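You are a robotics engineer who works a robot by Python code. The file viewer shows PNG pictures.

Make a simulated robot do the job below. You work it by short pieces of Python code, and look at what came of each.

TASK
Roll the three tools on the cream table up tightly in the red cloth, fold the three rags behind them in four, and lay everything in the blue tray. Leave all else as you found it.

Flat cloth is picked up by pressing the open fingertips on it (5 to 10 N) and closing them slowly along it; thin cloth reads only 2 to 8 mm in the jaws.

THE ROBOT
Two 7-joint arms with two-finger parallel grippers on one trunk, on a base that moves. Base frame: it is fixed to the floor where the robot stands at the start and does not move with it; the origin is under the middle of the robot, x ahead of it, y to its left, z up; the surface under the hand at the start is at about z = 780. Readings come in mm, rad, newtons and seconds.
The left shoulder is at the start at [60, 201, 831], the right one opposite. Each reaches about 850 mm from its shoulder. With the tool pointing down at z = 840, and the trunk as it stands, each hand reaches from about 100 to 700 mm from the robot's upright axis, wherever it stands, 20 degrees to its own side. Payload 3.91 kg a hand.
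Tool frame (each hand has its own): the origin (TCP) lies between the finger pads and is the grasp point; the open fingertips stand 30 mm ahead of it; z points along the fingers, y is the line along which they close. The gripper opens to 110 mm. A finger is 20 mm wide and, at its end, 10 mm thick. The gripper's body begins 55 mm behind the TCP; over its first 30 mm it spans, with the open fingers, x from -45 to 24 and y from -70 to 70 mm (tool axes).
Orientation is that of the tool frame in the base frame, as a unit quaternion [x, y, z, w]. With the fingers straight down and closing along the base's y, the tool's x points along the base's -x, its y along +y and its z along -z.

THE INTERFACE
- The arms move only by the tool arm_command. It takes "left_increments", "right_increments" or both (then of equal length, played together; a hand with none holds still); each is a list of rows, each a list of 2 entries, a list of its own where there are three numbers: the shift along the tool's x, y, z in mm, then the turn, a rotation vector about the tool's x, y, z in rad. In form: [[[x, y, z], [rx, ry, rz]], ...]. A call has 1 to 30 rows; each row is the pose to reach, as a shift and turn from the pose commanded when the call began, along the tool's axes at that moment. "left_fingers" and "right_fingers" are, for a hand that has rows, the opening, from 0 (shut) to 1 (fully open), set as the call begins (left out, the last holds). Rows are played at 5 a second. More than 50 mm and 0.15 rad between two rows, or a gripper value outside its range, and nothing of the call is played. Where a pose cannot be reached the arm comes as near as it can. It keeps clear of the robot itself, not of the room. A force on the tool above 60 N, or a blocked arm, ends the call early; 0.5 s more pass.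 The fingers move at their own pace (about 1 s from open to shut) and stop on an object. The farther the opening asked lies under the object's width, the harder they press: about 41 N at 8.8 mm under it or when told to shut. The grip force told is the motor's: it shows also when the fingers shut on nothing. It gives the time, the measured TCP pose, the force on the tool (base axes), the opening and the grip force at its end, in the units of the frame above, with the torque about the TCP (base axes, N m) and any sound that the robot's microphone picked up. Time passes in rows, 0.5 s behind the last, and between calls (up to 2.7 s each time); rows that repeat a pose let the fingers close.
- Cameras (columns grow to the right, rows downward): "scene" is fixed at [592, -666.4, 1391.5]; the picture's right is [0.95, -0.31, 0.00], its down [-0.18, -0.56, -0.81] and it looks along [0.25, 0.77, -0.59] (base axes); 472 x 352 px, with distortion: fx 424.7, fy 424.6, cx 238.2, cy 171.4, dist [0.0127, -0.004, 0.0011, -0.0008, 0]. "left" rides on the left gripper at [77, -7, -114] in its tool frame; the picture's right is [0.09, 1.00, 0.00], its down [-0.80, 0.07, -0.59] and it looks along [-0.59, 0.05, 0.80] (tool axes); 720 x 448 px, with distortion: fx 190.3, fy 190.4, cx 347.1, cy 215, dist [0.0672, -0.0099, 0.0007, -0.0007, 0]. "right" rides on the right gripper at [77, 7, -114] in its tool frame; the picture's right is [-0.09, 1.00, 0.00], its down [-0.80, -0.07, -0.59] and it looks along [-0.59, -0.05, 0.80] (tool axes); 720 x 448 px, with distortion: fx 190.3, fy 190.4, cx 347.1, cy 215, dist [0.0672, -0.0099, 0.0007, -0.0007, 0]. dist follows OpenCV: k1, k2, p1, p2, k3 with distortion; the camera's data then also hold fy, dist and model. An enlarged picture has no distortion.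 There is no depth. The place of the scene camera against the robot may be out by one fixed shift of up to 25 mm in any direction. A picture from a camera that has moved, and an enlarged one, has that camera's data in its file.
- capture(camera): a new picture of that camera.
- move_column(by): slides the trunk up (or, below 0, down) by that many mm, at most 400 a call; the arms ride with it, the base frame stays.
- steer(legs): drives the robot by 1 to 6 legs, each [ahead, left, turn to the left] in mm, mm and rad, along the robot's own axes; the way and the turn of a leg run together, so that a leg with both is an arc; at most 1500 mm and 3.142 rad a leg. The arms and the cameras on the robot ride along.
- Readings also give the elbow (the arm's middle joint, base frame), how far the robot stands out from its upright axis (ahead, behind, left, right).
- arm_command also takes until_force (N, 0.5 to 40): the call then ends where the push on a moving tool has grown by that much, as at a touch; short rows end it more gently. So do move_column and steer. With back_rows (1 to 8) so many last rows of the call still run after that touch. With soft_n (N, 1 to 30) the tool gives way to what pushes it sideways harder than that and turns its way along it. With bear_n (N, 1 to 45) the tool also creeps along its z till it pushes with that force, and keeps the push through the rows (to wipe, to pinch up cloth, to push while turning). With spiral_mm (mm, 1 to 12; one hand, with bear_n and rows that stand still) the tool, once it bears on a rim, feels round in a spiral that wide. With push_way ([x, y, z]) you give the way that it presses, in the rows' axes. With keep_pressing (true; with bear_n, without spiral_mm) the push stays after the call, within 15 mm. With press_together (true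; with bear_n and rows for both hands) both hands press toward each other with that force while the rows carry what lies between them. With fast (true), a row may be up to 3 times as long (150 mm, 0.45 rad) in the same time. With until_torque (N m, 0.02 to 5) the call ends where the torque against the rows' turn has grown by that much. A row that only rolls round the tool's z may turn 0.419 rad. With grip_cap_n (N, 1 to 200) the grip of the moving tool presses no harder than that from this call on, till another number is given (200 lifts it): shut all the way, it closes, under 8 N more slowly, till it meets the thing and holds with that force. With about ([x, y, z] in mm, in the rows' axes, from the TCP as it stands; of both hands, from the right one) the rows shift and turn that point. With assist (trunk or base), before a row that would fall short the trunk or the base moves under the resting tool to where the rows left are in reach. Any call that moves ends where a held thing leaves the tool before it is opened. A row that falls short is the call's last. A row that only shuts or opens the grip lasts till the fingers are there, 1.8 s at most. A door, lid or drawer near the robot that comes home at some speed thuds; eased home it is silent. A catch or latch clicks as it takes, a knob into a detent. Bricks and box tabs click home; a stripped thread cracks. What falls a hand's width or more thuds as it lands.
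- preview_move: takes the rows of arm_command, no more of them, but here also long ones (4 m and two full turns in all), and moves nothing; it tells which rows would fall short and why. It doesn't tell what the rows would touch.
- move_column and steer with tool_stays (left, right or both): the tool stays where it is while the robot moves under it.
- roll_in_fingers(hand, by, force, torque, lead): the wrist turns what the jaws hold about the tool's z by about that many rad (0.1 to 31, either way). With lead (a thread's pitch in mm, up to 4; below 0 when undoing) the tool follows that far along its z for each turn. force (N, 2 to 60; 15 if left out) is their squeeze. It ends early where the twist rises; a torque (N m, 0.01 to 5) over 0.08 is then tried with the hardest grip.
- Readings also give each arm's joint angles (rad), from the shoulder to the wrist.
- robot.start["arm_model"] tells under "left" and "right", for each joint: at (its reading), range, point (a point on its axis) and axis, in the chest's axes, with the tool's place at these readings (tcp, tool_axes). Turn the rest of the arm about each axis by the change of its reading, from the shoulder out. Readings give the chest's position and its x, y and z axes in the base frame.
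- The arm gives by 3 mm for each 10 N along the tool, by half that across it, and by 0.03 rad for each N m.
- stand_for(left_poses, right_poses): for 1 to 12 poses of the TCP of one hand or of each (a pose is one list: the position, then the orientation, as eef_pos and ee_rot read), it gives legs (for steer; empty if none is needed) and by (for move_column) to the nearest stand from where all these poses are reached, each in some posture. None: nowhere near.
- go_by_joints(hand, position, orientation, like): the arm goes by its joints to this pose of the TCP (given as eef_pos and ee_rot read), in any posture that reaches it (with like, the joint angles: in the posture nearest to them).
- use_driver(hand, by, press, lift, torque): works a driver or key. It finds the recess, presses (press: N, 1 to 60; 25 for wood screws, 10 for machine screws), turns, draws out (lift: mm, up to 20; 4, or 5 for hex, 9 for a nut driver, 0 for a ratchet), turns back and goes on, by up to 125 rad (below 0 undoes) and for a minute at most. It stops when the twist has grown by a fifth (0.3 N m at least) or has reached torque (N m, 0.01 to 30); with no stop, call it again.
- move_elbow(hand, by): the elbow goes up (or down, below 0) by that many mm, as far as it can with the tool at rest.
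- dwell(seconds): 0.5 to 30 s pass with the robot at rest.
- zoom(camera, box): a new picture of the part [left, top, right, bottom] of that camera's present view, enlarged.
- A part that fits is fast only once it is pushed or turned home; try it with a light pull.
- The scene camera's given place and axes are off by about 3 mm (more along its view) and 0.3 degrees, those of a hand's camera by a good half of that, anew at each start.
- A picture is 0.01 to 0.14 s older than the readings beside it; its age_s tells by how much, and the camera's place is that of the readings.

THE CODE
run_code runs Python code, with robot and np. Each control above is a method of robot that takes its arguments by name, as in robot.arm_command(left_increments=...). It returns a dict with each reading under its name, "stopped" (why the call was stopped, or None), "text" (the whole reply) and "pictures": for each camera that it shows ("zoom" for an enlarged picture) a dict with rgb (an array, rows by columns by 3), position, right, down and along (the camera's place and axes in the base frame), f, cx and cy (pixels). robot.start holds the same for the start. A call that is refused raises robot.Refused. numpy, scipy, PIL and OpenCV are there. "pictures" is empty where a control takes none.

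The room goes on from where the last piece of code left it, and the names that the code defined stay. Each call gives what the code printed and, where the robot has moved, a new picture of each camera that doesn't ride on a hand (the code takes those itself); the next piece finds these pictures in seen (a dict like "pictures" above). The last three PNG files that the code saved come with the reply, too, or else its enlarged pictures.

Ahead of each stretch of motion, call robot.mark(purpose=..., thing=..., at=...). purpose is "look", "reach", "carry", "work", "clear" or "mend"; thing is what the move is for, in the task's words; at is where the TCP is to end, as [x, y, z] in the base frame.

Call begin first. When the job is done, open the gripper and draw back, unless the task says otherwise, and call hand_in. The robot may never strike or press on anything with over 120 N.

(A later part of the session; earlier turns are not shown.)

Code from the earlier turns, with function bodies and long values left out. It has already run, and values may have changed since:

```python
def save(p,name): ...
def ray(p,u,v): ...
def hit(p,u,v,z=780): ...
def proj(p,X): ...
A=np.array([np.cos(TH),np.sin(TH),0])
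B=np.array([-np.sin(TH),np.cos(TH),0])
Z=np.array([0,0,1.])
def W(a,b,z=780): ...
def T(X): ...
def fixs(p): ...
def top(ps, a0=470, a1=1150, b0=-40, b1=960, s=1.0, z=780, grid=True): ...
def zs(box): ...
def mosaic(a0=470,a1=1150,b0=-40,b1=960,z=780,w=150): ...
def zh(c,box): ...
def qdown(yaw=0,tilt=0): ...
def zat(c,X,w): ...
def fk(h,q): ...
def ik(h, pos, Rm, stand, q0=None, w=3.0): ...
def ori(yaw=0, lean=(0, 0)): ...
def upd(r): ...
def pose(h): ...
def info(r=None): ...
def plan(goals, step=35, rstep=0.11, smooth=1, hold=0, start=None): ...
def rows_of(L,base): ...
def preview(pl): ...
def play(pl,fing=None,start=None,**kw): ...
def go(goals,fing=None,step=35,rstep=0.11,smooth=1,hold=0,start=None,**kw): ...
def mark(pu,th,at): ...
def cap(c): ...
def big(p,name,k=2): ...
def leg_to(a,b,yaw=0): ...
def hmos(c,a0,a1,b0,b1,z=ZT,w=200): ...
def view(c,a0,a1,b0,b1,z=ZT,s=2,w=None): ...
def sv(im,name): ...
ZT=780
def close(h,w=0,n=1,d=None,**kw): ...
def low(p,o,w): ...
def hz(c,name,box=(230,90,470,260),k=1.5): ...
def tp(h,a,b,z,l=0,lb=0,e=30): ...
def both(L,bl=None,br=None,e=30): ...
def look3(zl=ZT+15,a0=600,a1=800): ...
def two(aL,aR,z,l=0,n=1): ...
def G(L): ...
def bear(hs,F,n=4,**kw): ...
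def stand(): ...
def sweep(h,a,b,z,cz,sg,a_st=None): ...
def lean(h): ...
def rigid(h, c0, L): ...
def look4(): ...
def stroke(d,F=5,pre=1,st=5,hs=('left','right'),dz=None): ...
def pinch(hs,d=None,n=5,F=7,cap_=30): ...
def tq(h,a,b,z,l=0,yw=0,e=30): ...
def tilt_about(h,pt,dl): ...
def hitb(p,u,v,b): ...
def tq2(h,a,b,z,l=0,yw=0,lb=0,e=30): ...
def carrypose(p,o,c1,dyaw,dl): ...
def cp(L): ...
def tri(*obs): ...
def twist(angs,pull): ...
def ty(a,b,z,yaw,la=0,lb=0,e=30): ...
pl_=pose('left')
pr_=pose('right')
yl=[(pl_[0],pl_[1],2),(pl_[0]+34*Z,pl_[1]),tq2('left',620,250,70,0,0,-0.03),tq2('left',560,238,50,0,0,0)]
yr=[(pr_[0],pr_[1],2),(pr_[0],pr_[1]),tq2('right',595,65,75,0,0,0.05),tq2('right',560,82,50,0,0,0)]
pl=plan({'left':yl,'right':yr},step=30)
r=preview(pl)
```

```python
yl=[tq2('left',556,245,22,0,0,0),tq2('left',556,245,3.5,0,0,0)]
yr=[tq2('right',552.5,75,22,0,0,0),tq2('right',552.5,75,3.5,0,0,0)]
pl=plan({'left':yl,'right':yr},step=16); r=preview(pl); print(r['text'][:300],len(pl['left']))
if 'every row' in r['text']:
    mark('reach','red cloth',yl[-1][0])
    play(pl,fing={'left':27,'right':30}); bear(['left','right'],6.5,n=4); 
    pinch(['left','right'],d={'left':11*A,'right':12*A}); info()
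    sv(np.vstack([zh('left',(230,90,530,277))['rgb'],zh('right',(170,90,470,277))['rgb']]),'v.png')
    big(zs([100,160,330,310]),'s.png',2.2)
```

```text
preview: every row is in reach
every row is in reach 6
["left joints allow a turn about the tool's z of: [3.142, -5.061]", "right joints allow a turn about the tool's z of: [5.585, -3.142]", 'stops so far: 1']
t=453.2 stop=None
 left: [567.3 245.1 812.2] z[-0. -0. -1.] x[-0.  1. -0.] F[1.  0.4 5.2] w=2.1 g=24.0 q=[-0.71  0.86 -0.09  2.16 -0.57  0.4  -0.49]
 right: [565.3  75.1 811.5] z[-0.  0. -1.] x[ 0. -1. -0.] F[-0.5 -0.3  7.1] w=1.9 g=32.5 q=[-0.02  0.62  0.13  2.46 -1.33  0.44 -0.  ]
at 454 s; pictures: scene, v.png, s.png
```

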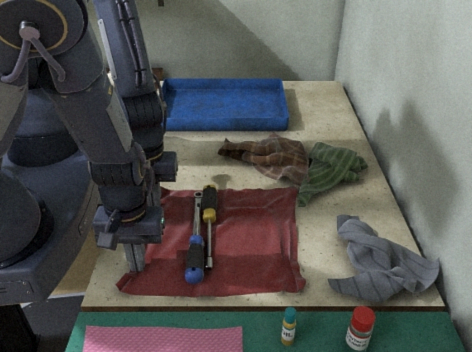

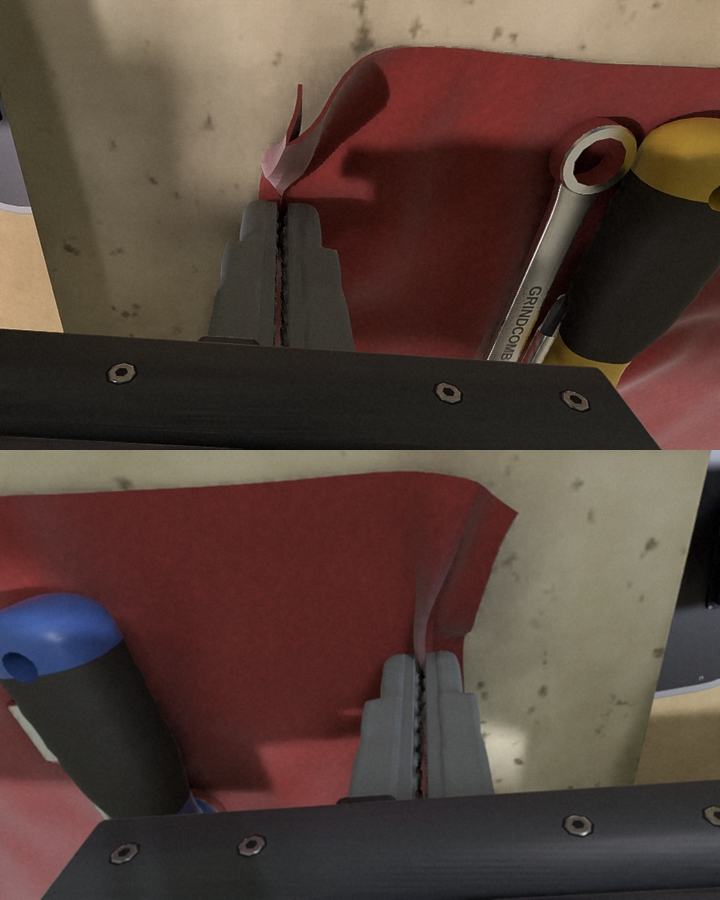

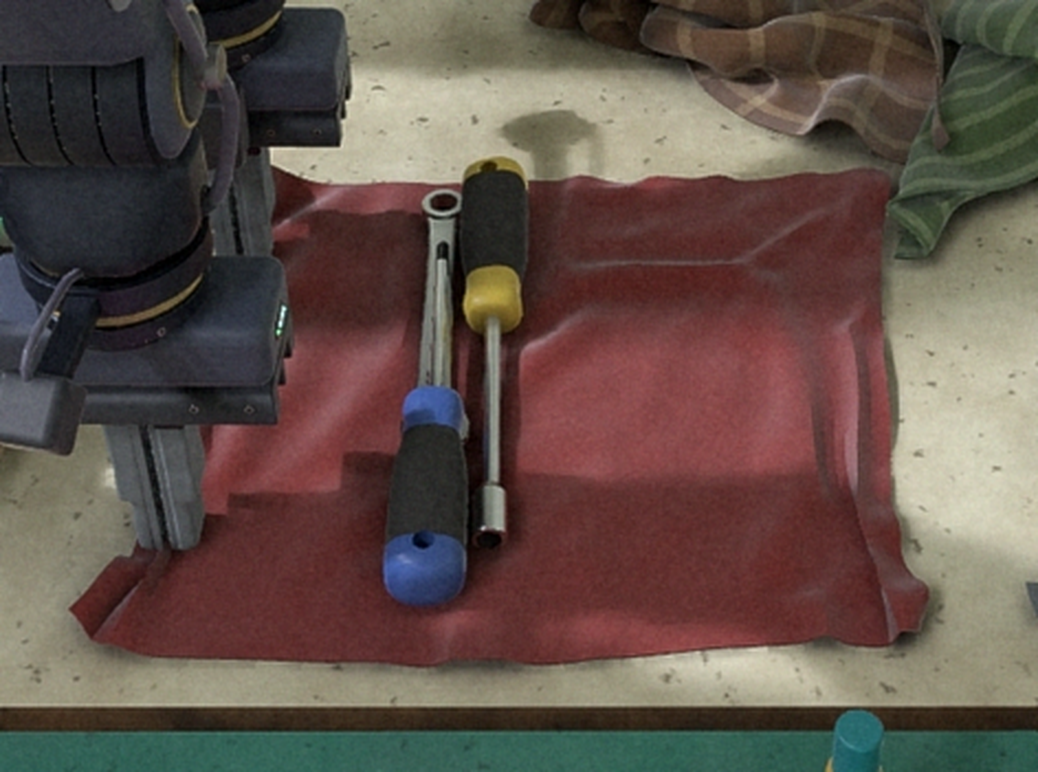

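```python
PR=[(576,38,0.05),(603,74,0.05),(653,92,-0.05),(694,80,-0.3),(715,53,-0.55),(717,26,-0.68),(712,11,-0.7)]
PL=[(577,35,0.05),(602,68,0.05),(653,86,-0.05),(702,70,-0.3),(719,49,-0.55),(720,28,-0.68),(716,13,-0.7)]
pl=plan({'left':[tq('left',a,244,z,l) for a,z,l in PL],'right':[tq('right',a,76,z,l) for a,z,l in PR]},step=20,rstep=0.1); r=preview(pl); print(r['text'][:300],len(pl['left']))
if 'every row' in r['text']:
    mark('work','red cloth',pl['left'][-1][0])
    play(pl); info()
    sv(np.vstack([zh('left',(170,60,470,247))['rgb'],zh('right',(230,60,530,247))['rgb']]),'v.png')
    big(zs([130,170,330,310]),'s.png',2.2)
```

```text
preview: every row is in reach
every row is in reach 19
["left joints allow a turn about the tool's z of: [2.094, -4.538]", "right joints allow a turn about the tool's z of: [5.061, -2.269]", 'stops so far: 1']
t=457.8 stop=None
 left: [735.2 244.1 813.6] z[-0.64  0.   -0.77] x[0. 1. 0.] F[0.6 0.2 0.7] w=1.9 g=22.8 q=[-0.29  1.38  0.13  0.92 -0.21  1.65 -1.12]
 right: [731.2  75.6 813.2] z[-0.64 -0.   -0.77] x[ 0. -1.  0.] F[-1.3 -2.  -0.6] w=2.1 g=25.0 q=[ 0.23  1.09  0.33  1.33 -0.46  1.5  -1.07]
at 458 s; pictures: scene, v.png, s.png
```

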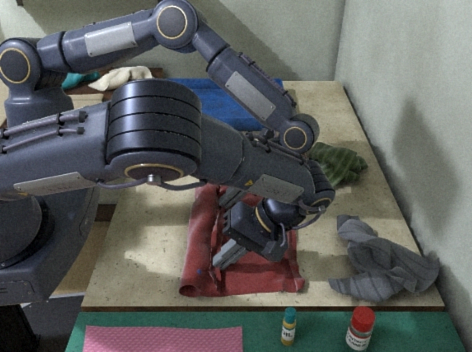

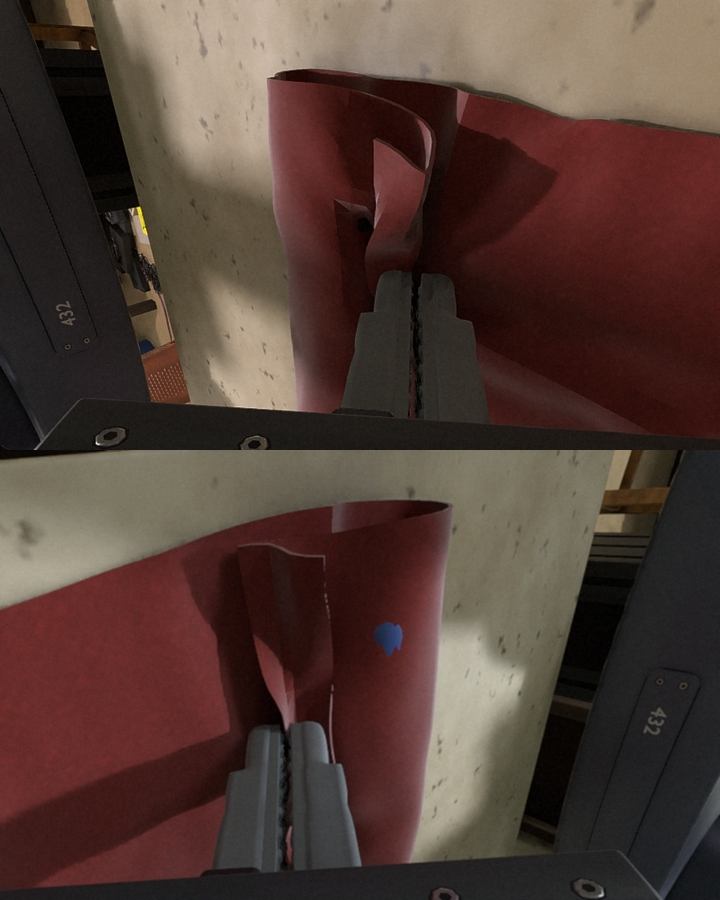

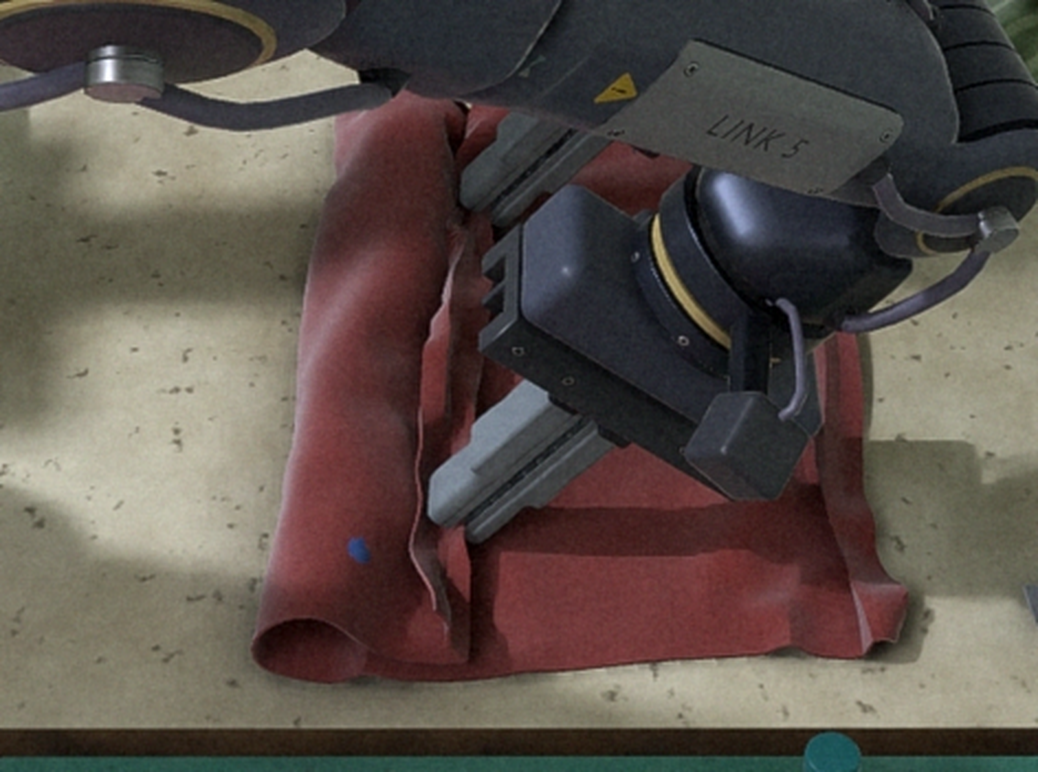

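```python
pl_=pose('left'); pr_=pose('right')
bk=lambda P,d:(P[0]-d*P[1].apply([0,0,1]),P[1])
yl=[(pl_[0],pl_[1],2),bk(pl_,35),tq('left',800,244,60,-0.3),tq('left',852,244,45,0)]
yr=[(pr_[0],pr_[1],2),bk(pr_,35),tq('right',795,76,60,-0.3),tq('right',845,76,45,0)]
pl=plan({'left':yl,'right':yr},step=25); r=preview(pl); print(r['text'][:300],len(pl['left']))
if 'every row' in r['text']:
    mark('reach','red cloth',yl[-1][0])
    play(pl,fing={'left':13,'right':13}); info()
    sv(np.vstack([view('left',620,910,190,330,z=ZT+3,s=3.5),view('right',620,910,0,140,z=ZT+3,s=3.5)]),'v.png')
    big(zs([130,170,330,310]),'s.png',2.2)
```

```text
preview: every row is in reach
every row is in reach 13
["left joints allow a turn about the tool's z of: [2.094, -4.712]", "right joints allow a turn about the tool's z of: [5.061, -2.269]", 'stops so far: 1']
t=461.3 stop=None
 left: [852.5 244.6 854.9] z[-0. -0. -1.] x[-0.  1. -0.] F[-0.   0.1  0.2] w=12.8 g=0.0 q=[-0.38  1.18  0.05  1.03 -0.41  1.1  -1.07]
 right: [844.8  76.  854.6] z[-0.01  0.   -1.  ] x[-0.01 -1.   -0.  ] F[-0.1 -0.6 -0.3] w=13.0 g=0.1 q=[ 0.17  0.88  0.32  1.43 -0.72  1.01 -0.96]
at 461 s; pictures: scene, v.png, s.png
```

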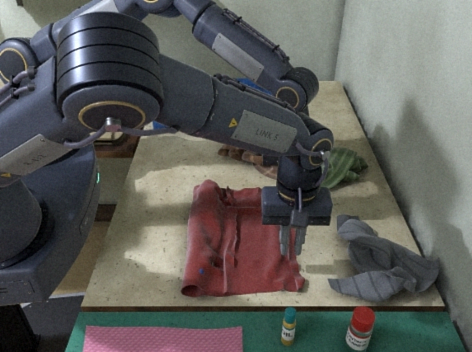

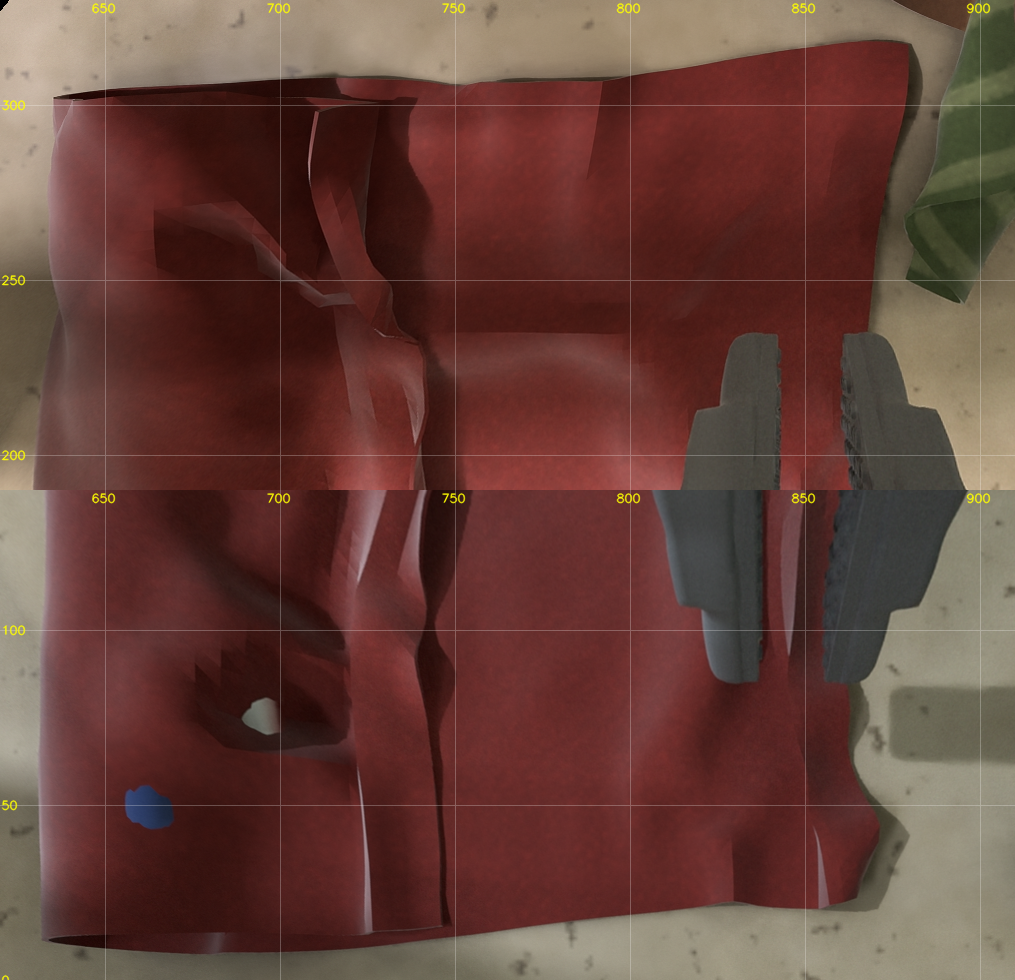

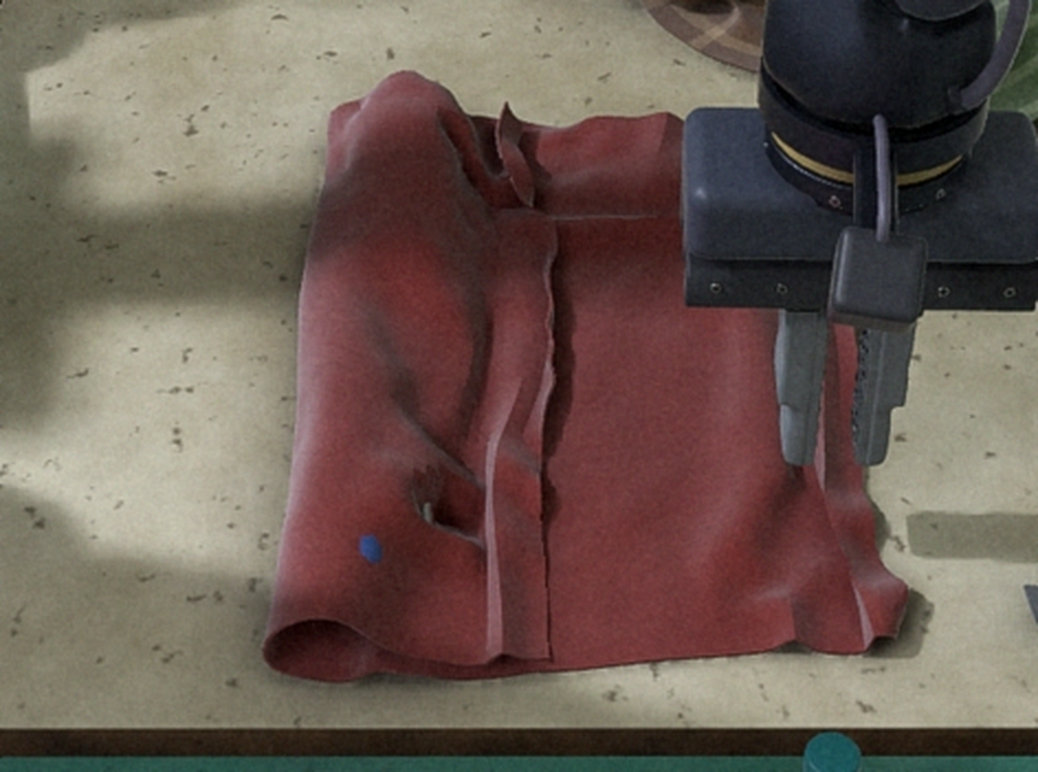

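```python
yl=[tq2('left',851.5,245,22,0,0,0),tq2('left',851.5,245,3.5,0,0,0)]
yr=[tq2('right',844.5,78,22,0,0,0),tq2('right',844.5,78,3.5,0,0,0)]
pl=plan({'left':yl,'right':yr},step=14); 
mark('reach','red cloth',yl[-1][0])
play(pl,fing={'left':26,'right':26}); bear(['left','right'],6.5,n=4); 
pinch(['left','right'],d={'left':-11*A,'right':-11*A}); info()
sv(np.vstack([zh('left',(200,90,500,277))['rgb'],zh('right',(200,90,500,277))['rgb']]),'v.png')
big(zs([130,170,330,310]),'s.png',2.2)
```

```text
["left joints allow a turn about the tool's z of: [2.094, -4.712]", "right joints allow a turn about the tool's z of: [5.061, -2.269]", 'stops so far: 1']
t=466.3 stop=None
 left: [840.6 245.2 811.4] z[ 0. -0. -1.] x[ 0.  1. -0.] F[ 1.  -0.4  5.3] w=2.1 g=40.7 q=[-0.36  1.23  0.04  1.1  -0.43  1.   -1.05]
 right: [834.2  79.3 811.5] z[ 0.01 -0.   -1.  ] x[ 0. -1.  0.] F[ 1.  -1.1  6.4] w=2.5 g=40.5 q=[ 0.16  0.94  0.28  1.48 -0.77  0.89 -0.91]
at 466 s; pictures: scene, v.png, s.png
```

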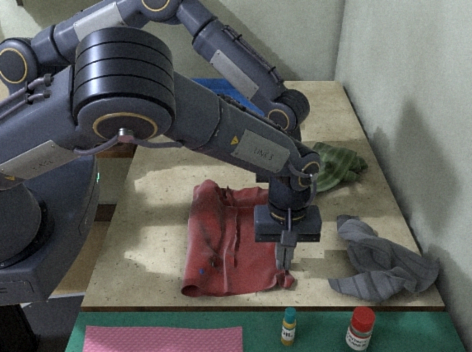

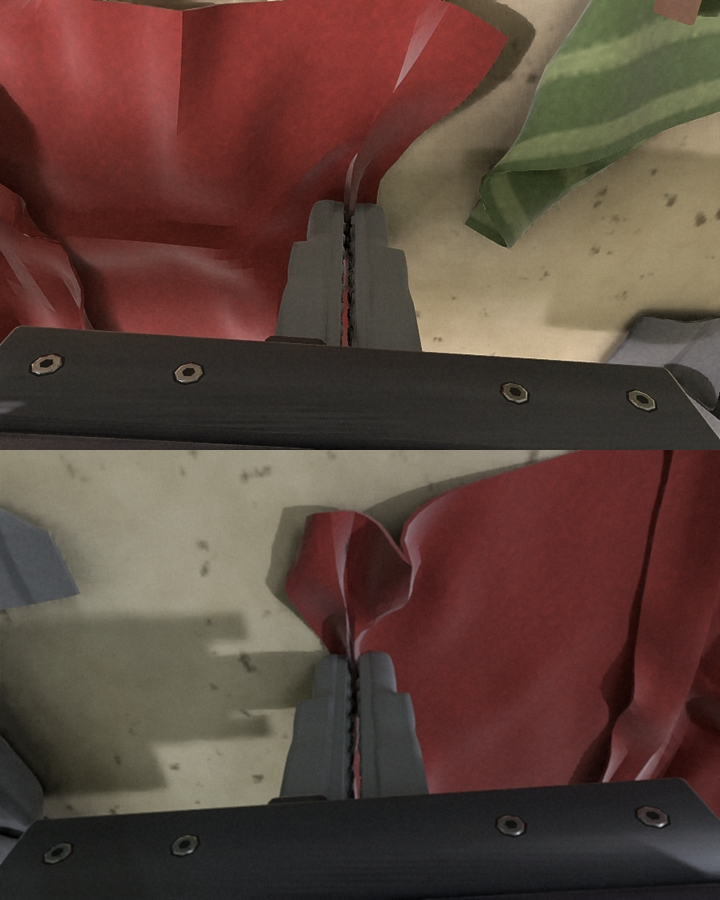

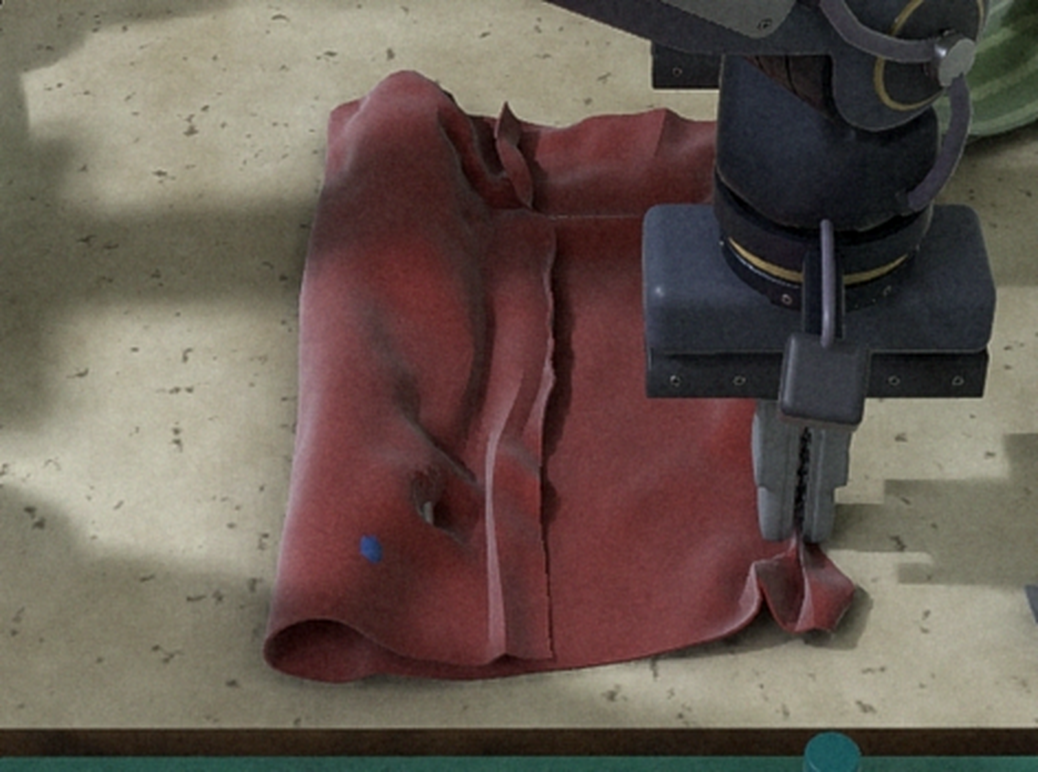

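```python
PR=[(824,52,0),(785,105,0),(705,131,0.05),(633,110,0.15),(600,66,0.25),(595,28,0.3),(598,11,0.3)]
PL=[(827,54,0),(787,107,0),(707,134,0.05),(642,113,0.15),(608,66,0.25),(603,28,0.3),(605,11,0.3)]
pl=plan({'left':[tq('left',a,245,z,l) for a,z,l in PL],'right':[tq('right',a,79,z,l) for a,z,l in PR]},step=22,rstep=0.1); r=preview(pl); print(r['text'][:300],len(pl['left']))
if 'every row' in r['text']:
    mark('work','red cloth',pl['left'][-1][0])
    play(pl); info()
    sv(np.vstack([zh('left',(260,60,560,247))['rgb'],zh('right',(140,60,440,247))['rgb']]),'v.png')
    big(zs([110,170,310,310]),'s.png',2.2)
```

```text
preview: every row is in reach
every row is in reach 23
["left joints allow a turn about the tool's z of: [3.491, -5.236]", "right joints allow a turn about the tool's z of: [2.967, -4.712]", 'stops so far: 1']
t=471.3 stop=None
 left: [595.4 244.2 816.8] z[ 0.29  0.   -0.96] x[0. 1. 0.] F[ 0.   0.2 -0.1] w=2.1 g=25.5 q=[-1.14  0.95 -0.5   2.26 -0.91  0.04 -0.  ]
 right: [588.7  77.7 817.8] z[ 0.29  0.01 -0.96] x[ 0.   -1.   -0.01] F[ 0.8  0.1 -0.4] w=2.7 g=25.9 q=[-0.04  0.65  0.17  2.56 -2.08  0.6   0.76]
at 472 s; pictures: scene, v.png, s.png
```

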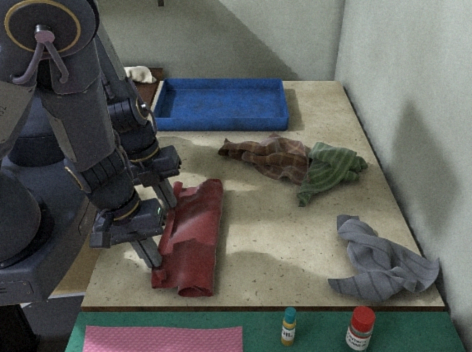

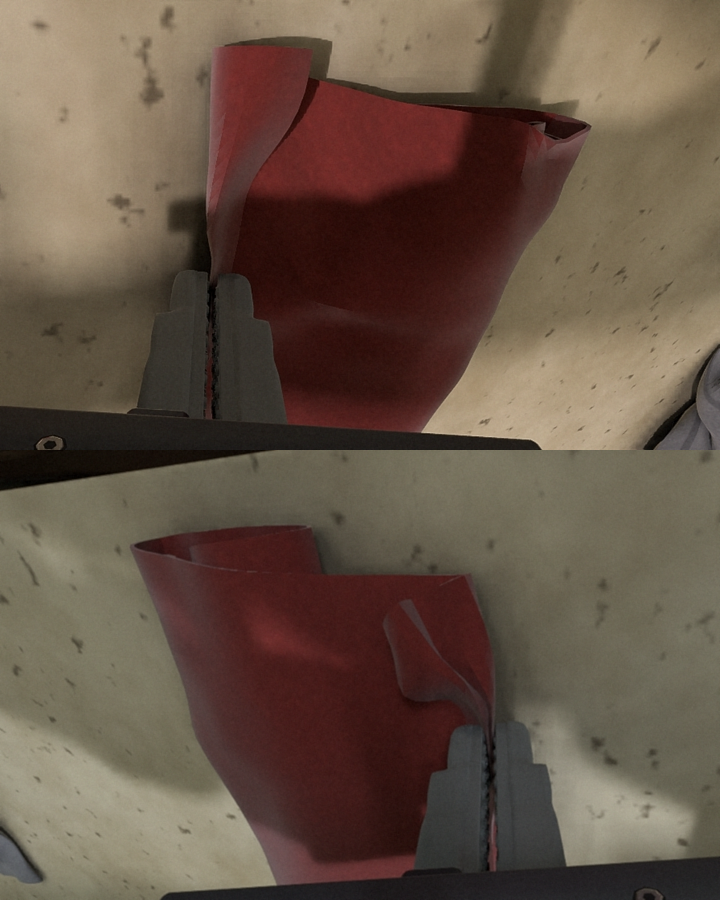

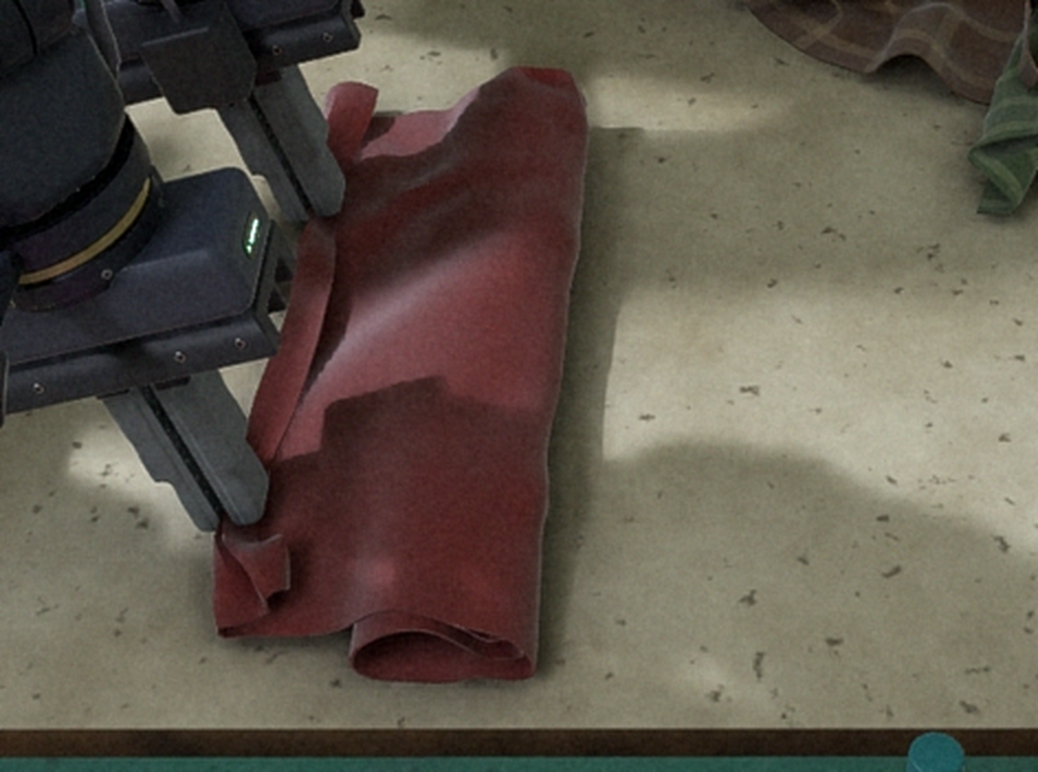

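```python
im0=view('scene',570,750,-10,340,z=ZT+18,s=2.6)
pl=plan({'left':[tq('left',591,245,9,0.25)],'right':[tq('right',584,79,9,0.2)]},step=4,smooth=0); r=preview(pl); print(r['text'][:300],len(pl['left']))
if 'every row' in r['text']:
    mark('work','red cloth',pl['left'][-1][0])
    play(pl); info()
    sv(np.hstack([im0,view('scene',570,750,-10,340,z=ZT+18,s=2.6)]),'v.png')
    big(zs([160,250,240,310]),'s.png',2)
```

```text
preview: every row is in reach
every row is in reach 3
["left joints allow a turn about the tool's z of: [3.316, -5.236]", "right joints allow a turn about the tool's z of: [2.618, -4.712]", 'stops so far: 1']
t=474.1 stop=None
 left: [584.2 245.5 818.1] z[ 0.25 -0.   -0.97] x[-0.    1.   -0.01] F[ 0.3 -0.4 -0.3] w=2.1 g=25.3 q=[-1.07  0.9  -0.42  2.27 -0.91  0.09 -0.03]
 right: [578.6  79.1 818.5] z[ 0.21 -0.   -0.98] x[-0. -1.  0.] F[ 0.7  0.  -0.4] w=2.7 g=25.2 q=[-0.08  0.62  0.14  2.54 -1.88  0.51  0.6 ]
at 475 s; pictures: scene, v.png, s.png
```

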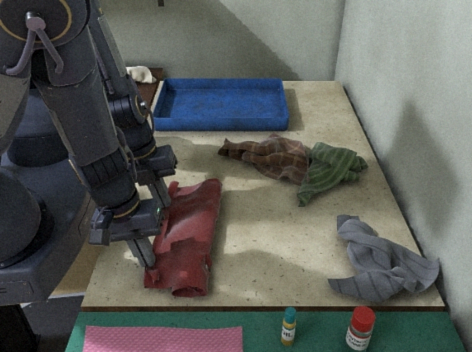

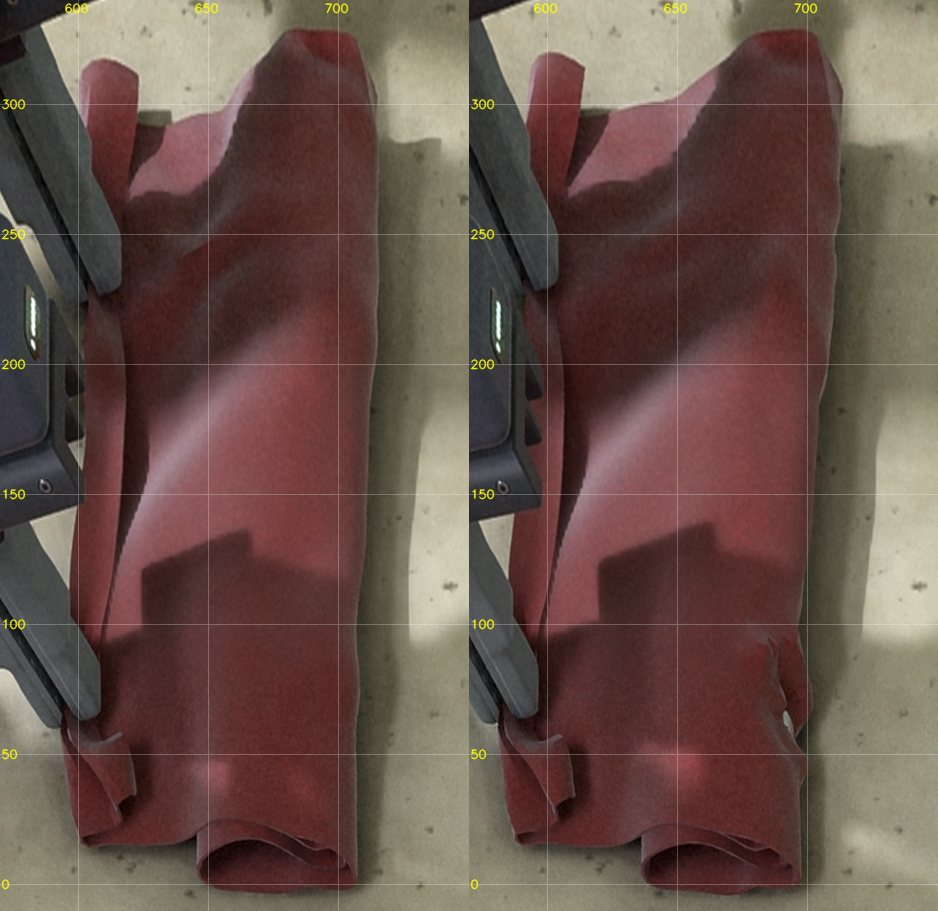

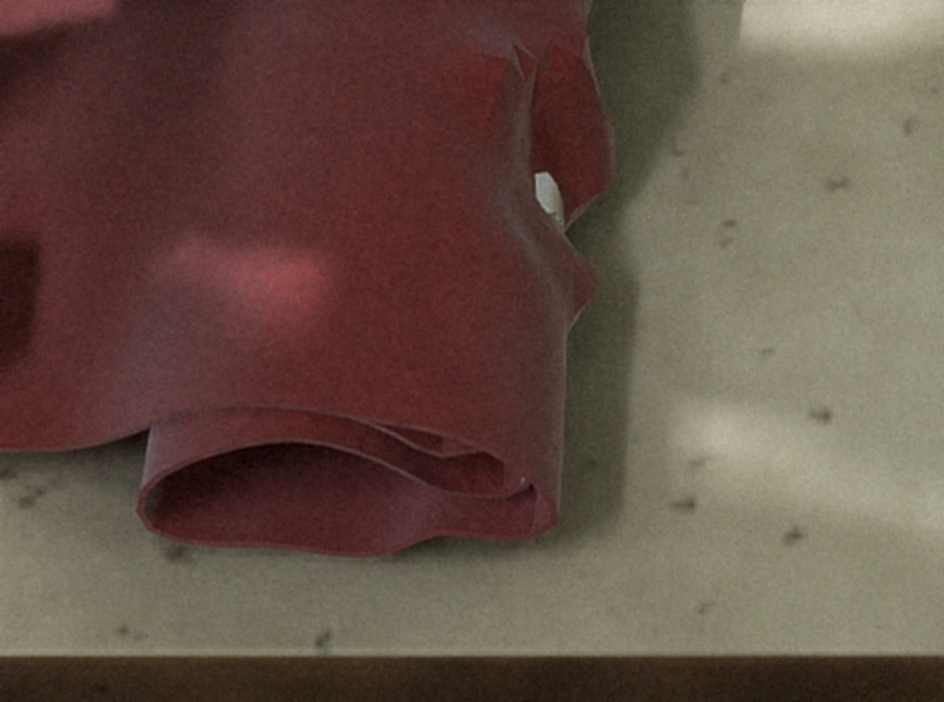

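```python
pl_=pose('left'); pr_=pose('right')
yl=[(pl_[0],pl_[1],2),tq('left',590,245,48,0.15),tq('left',640,250,72,-0.05),tq('left',692,252,52,-0.25)]
yr=[(pr_[0],pr_[1],2),tq('right',583,78,48,0.12),tq('right',625,60,72,-0.05),tq('right',670,49,52,-0.25)]
pl=plan({'left':yl,'right':yr},step=25); r=preview(pl); print(r['text'][:300],len(pl['left']))
if 'every row' in r['text']:
    mark('reach','rolled cloth with the tools',yl[-1][0])
    play(pl,fing={'left':18,'right':18}); info()
    sv(np.vstack([zh('left',(200,50,500,237))['rgb'],zh('right',(200,60,500,247))['rgb']]),'v.png')
    big(zs([110,170,310,310]),'s.png',2.2)
    sv(np.vstack([view('left',560,750,190,330,z=ZT+18,s=4),view('right',560,750,-10,130,z=ZT+18,s=4)]),'full.png')
```

```text
preview: every row is in reach
every row is in reach 12
["left joints allow a turn about the tool's z of: [2.443, -4.887]", "right joints allow a turn about the tool's z of: [5.411, -2.443]", 'stops so far: 1']
t=480.7 stop=None
 left: [699.2 251.9 861.6] z[-0.25  0.   -0.97] x[-0.  1.  0.] F[ 0.  -0.1  0. ] w=18.3 g=0.1 q=[-0.33  0.96  0.18  1.54 -0.42  1.1  -0.9 ]
 right: [677.7  50.  860.8] z[-0.26 -0.01 -0.97] x[ 0.   -1.    0.01] F[-0.4 -1.1 -0.5] w=17.6 g=0.0 q=[ 0.24  0.64  0.32  1.92 -0.6   1.   -0.92]
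at 481 s; pictures: scene, v.png, s.png, full.png
```

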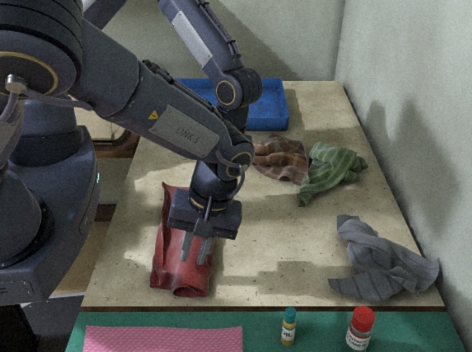

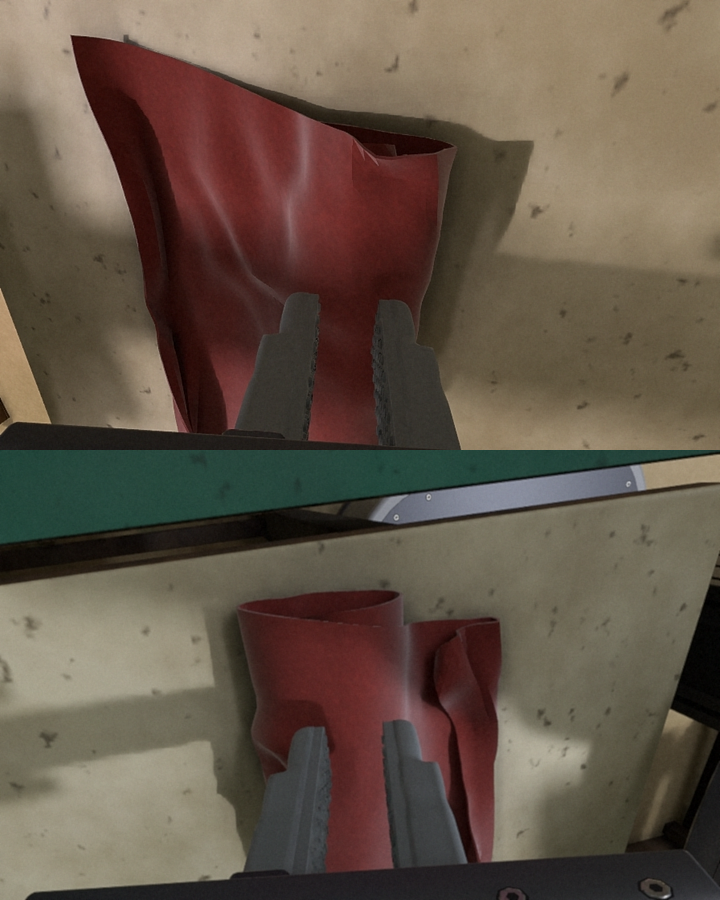

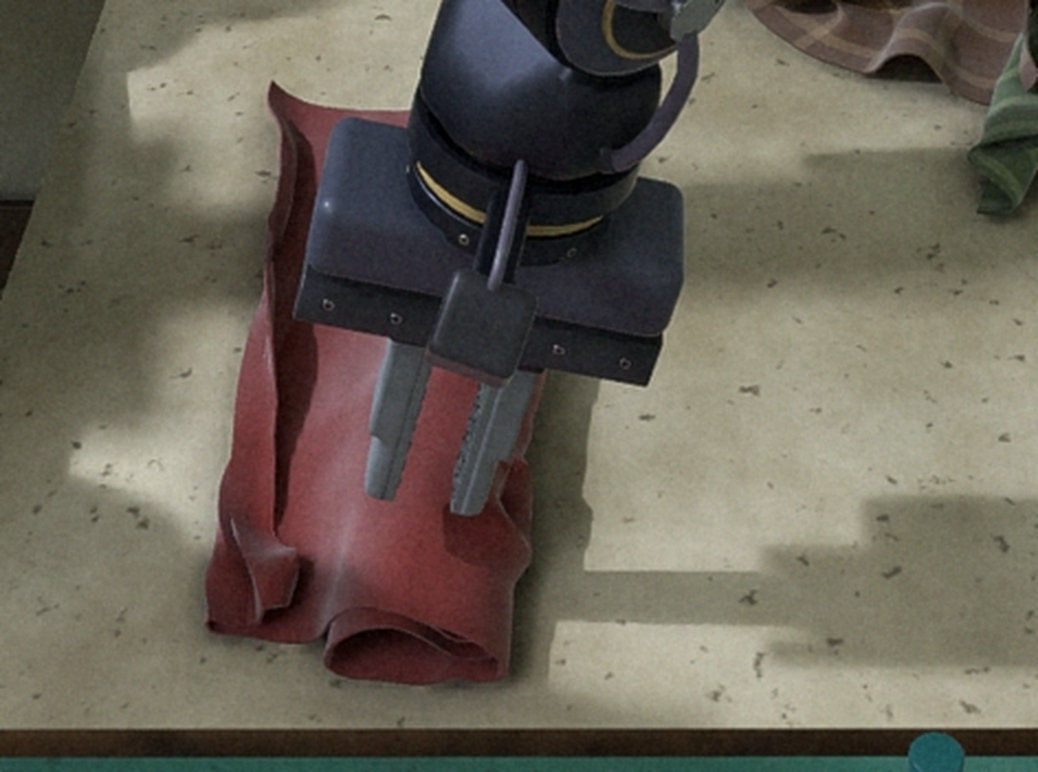

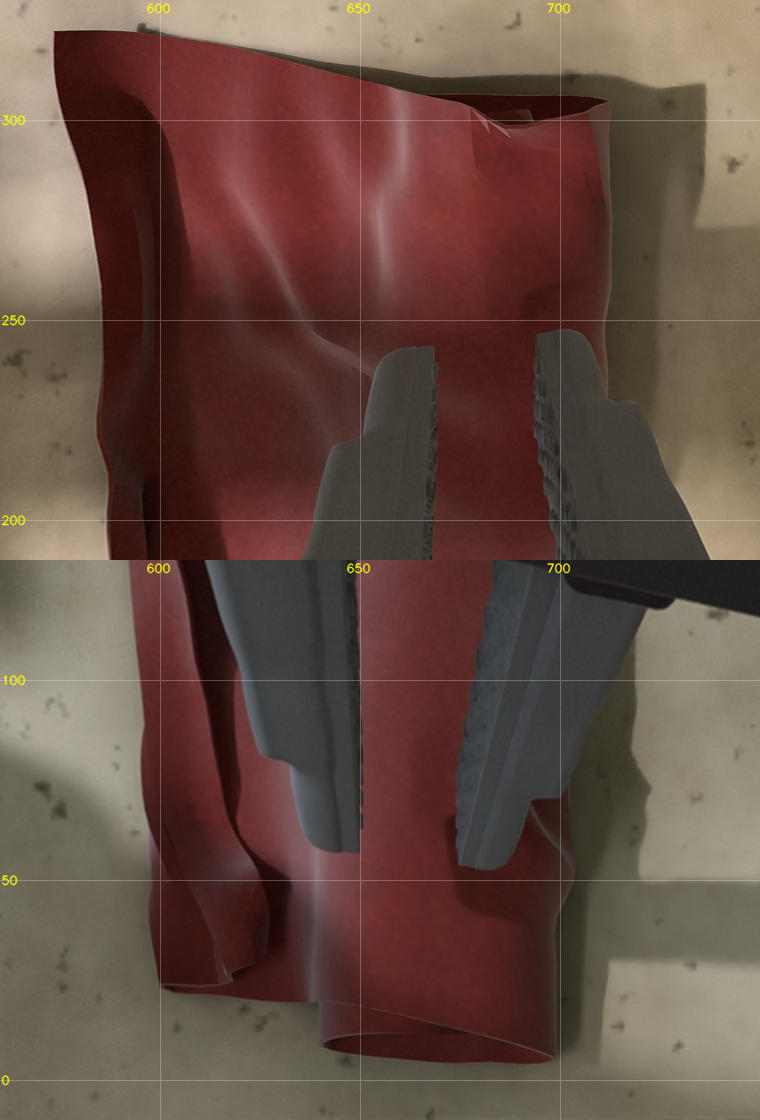

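```python
yl=[tq('left',692,252,52,-0.25)+(3,),tq('left',682,252,14.5,-0.25)]
yr=[tq('right',675,49,52,-0.25)+(3,),tq('right',667,49,15,-0.25)]
mark('reach','rolled cloth with the tools',yl[-1][0])
go({'left':yl,'right':yr},step=12,fing={'left':68,'right':74}); info()
sv(np.vstack([zh('left',(200,50,500,237))['rgb'],zh('right',(200,60,500,247))['rgb']]),'full.png')
yl=[tq('left',685,252,12.5,-0.25)+(2,),tq('left',686,252,11,-0.25)+(2,)]
yr=[tq('right',663,49,13,-0.25)+(2,),tq('right',660.5,49,11,-0.25)+(2,)]
go({'left':yl,'right':yr},step=12,smooth=0,hold=4,fing={'left':0,'right':0},grip_cap_n=22); info()
sv(np.vstack([zh('left',(200,50,500,237))['rgb'],zh('right',(200,60,500,247))['rgb']]),'v.png')
big(zs([110,170,310,310]),'s.png',2.2)
```

```text
["left joints allow a turn about the tool's z of: [2.443, -4.887]", "right joints allow a turn about the tool's z of: [5.411, -2.443]", 'stops so far: 1']
t=483.0 stop=None
 left: [689.5 251.5 823.1] z[-0.25  0.   -0.97] x[-0.    1.    0.01] F[ 0.2  0.1 -0.2] w=68.5 g=0.0 q=[-0.32  1.02  0.16  1.58 -0.44  1.   -0.88]
 right: [674.3  48.8 823.7] z[-0.25  0.   -0.97] x[-0.01 -1.   -0.  ] F[-0.5 -1.2 -0.5] w=74.1 g=0.1 q=[ 0.25  0.72  0.28  1.94 -0.66  0.88 -0.89]
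["left joints allow a turn about the tool's z of: [2.443, -4.887]", "right joints allow a turn about the tool's z of: [5.411, -2.443]", 'stops so far: 1']
t=485.3 stop=None
 left: [693.  252.6 820.4] z[-0.25  0.   -0.97] x[0.01 1.   0.  ] F[0.8 2.  2.1] w=37.4 g=19.6 q=[-0.31  1.03  0.17  1.56 -0.44  1.   -0.9 ]
 right: [667.4  48.9 820. ] z[-0.25 -0.   -0.97] x[ 0.01 -1.    0.  ] F[-0.6 -3.   1.9] w=35.9 g=17.3 q=[ 0.24  0.72  0.27  1.96 -0.67  0.87 -0.88]
at 486 s; pictures: scene, full.png, v.png, s.png
```

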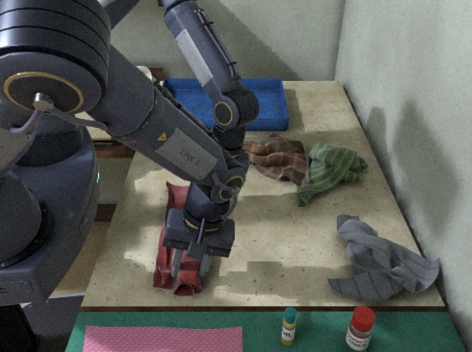

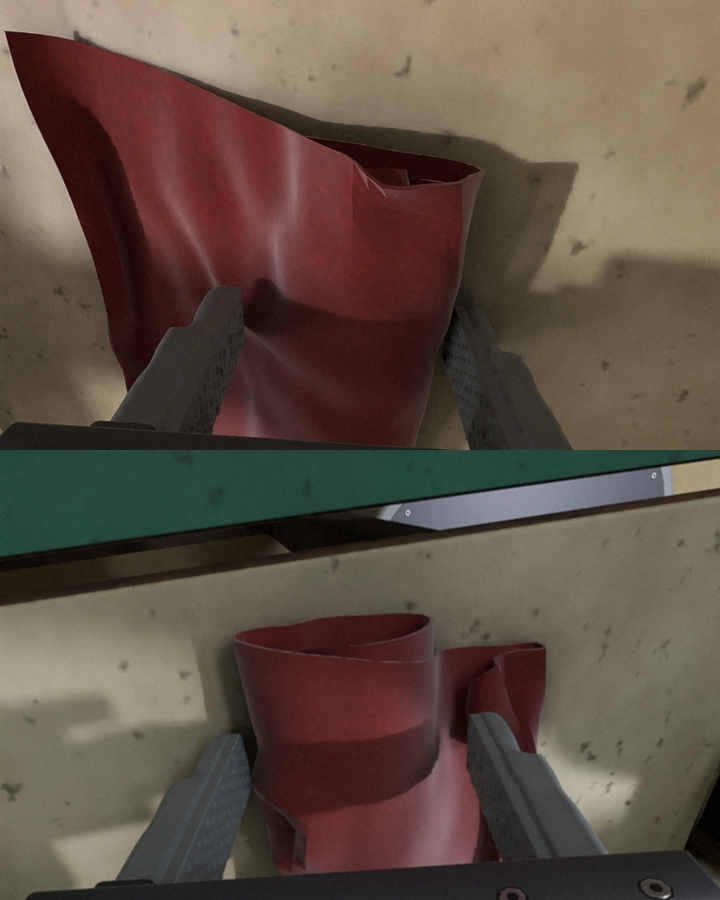

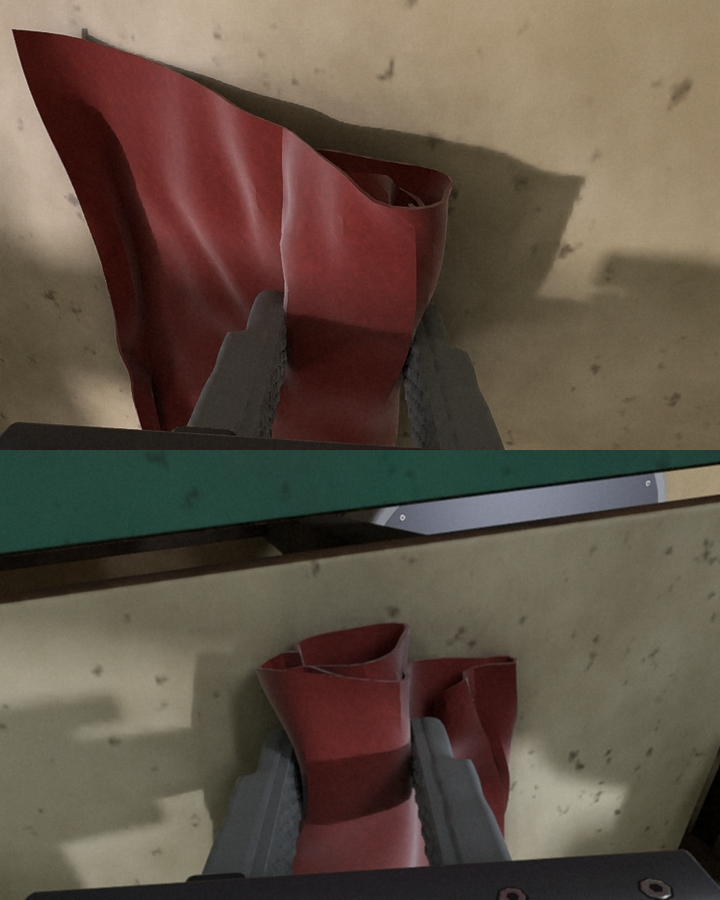

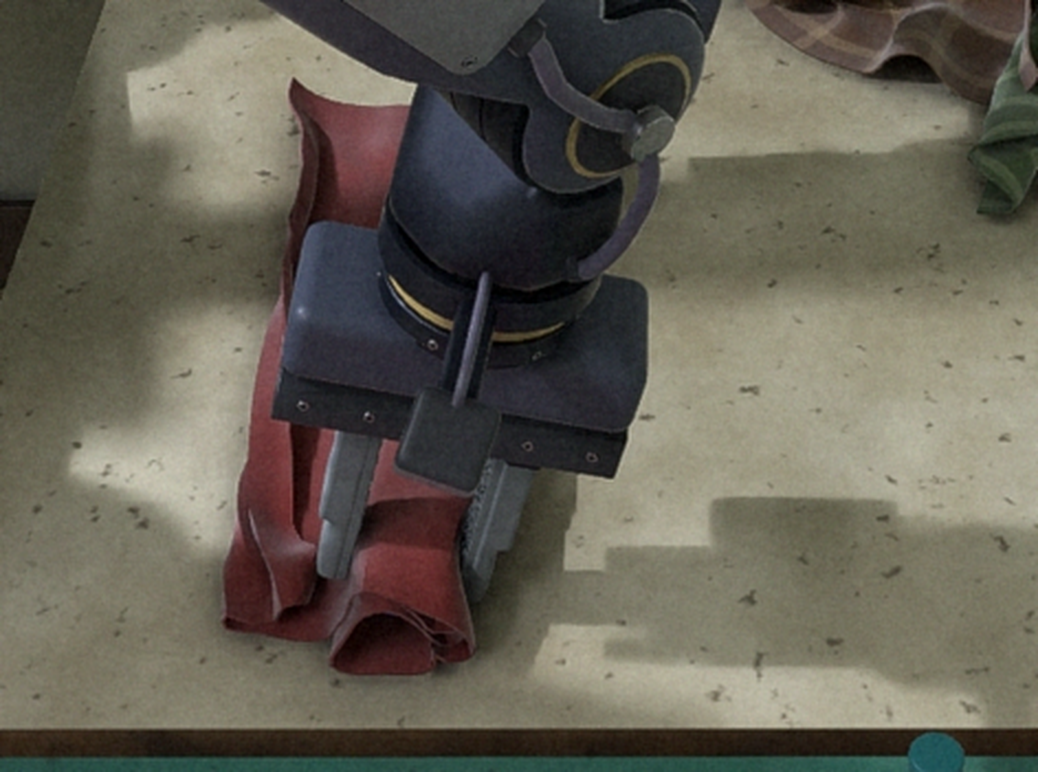

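```python
print(stand())
```

```text
(np.float64(273.1789706705949), np.float64(200.62101082228224), np.float64(0.11631450064335186), 1040.5)
at 486 s; pictures: none, as the robot has not moved
```

```python
GL=pose('left'); GR=pose('right'); c0=W(674,160,ZT+18.5); ax=B.copy()
def mkpath(ca,cb,dy,dl):
    return [(674,160,55,0,0),(672,185,120,-0.1,0),(668,300,140,-0.55,0),(672,440,140,dy*0.78,dl*0.5),(ca,530,115,dy,dl),(ca,578,74,dy,dl),(ca,cb-38,68,dy,dl),(ca,cb-22,47,dy,dl),(ca,cb,25,dy,dl)]
for ca,cb,dy,dl in ((682,642,-1.52,0),(682,642,-1.45,0),(682,642,-1.52,-0.1),(700,642,-1.52,-0.05)):
    pl=plan(cp(mkpath(ca,cb,dy,dl)),step=28,rstep=0.09); print(ca,cb,dy,dl,len(pl['left'])); r=preview(pl)
```

```text
682 642 -1.52 0 33
preview: every row is in reach
682 642 -1.45 0 32
preview: every row is in reach
682 642 -1.52 -0.1 33
preview: every row is in reach
700 642 -1.52 -0.05 33
preview: every row is in reach
at 486 s; pictures: scene
```

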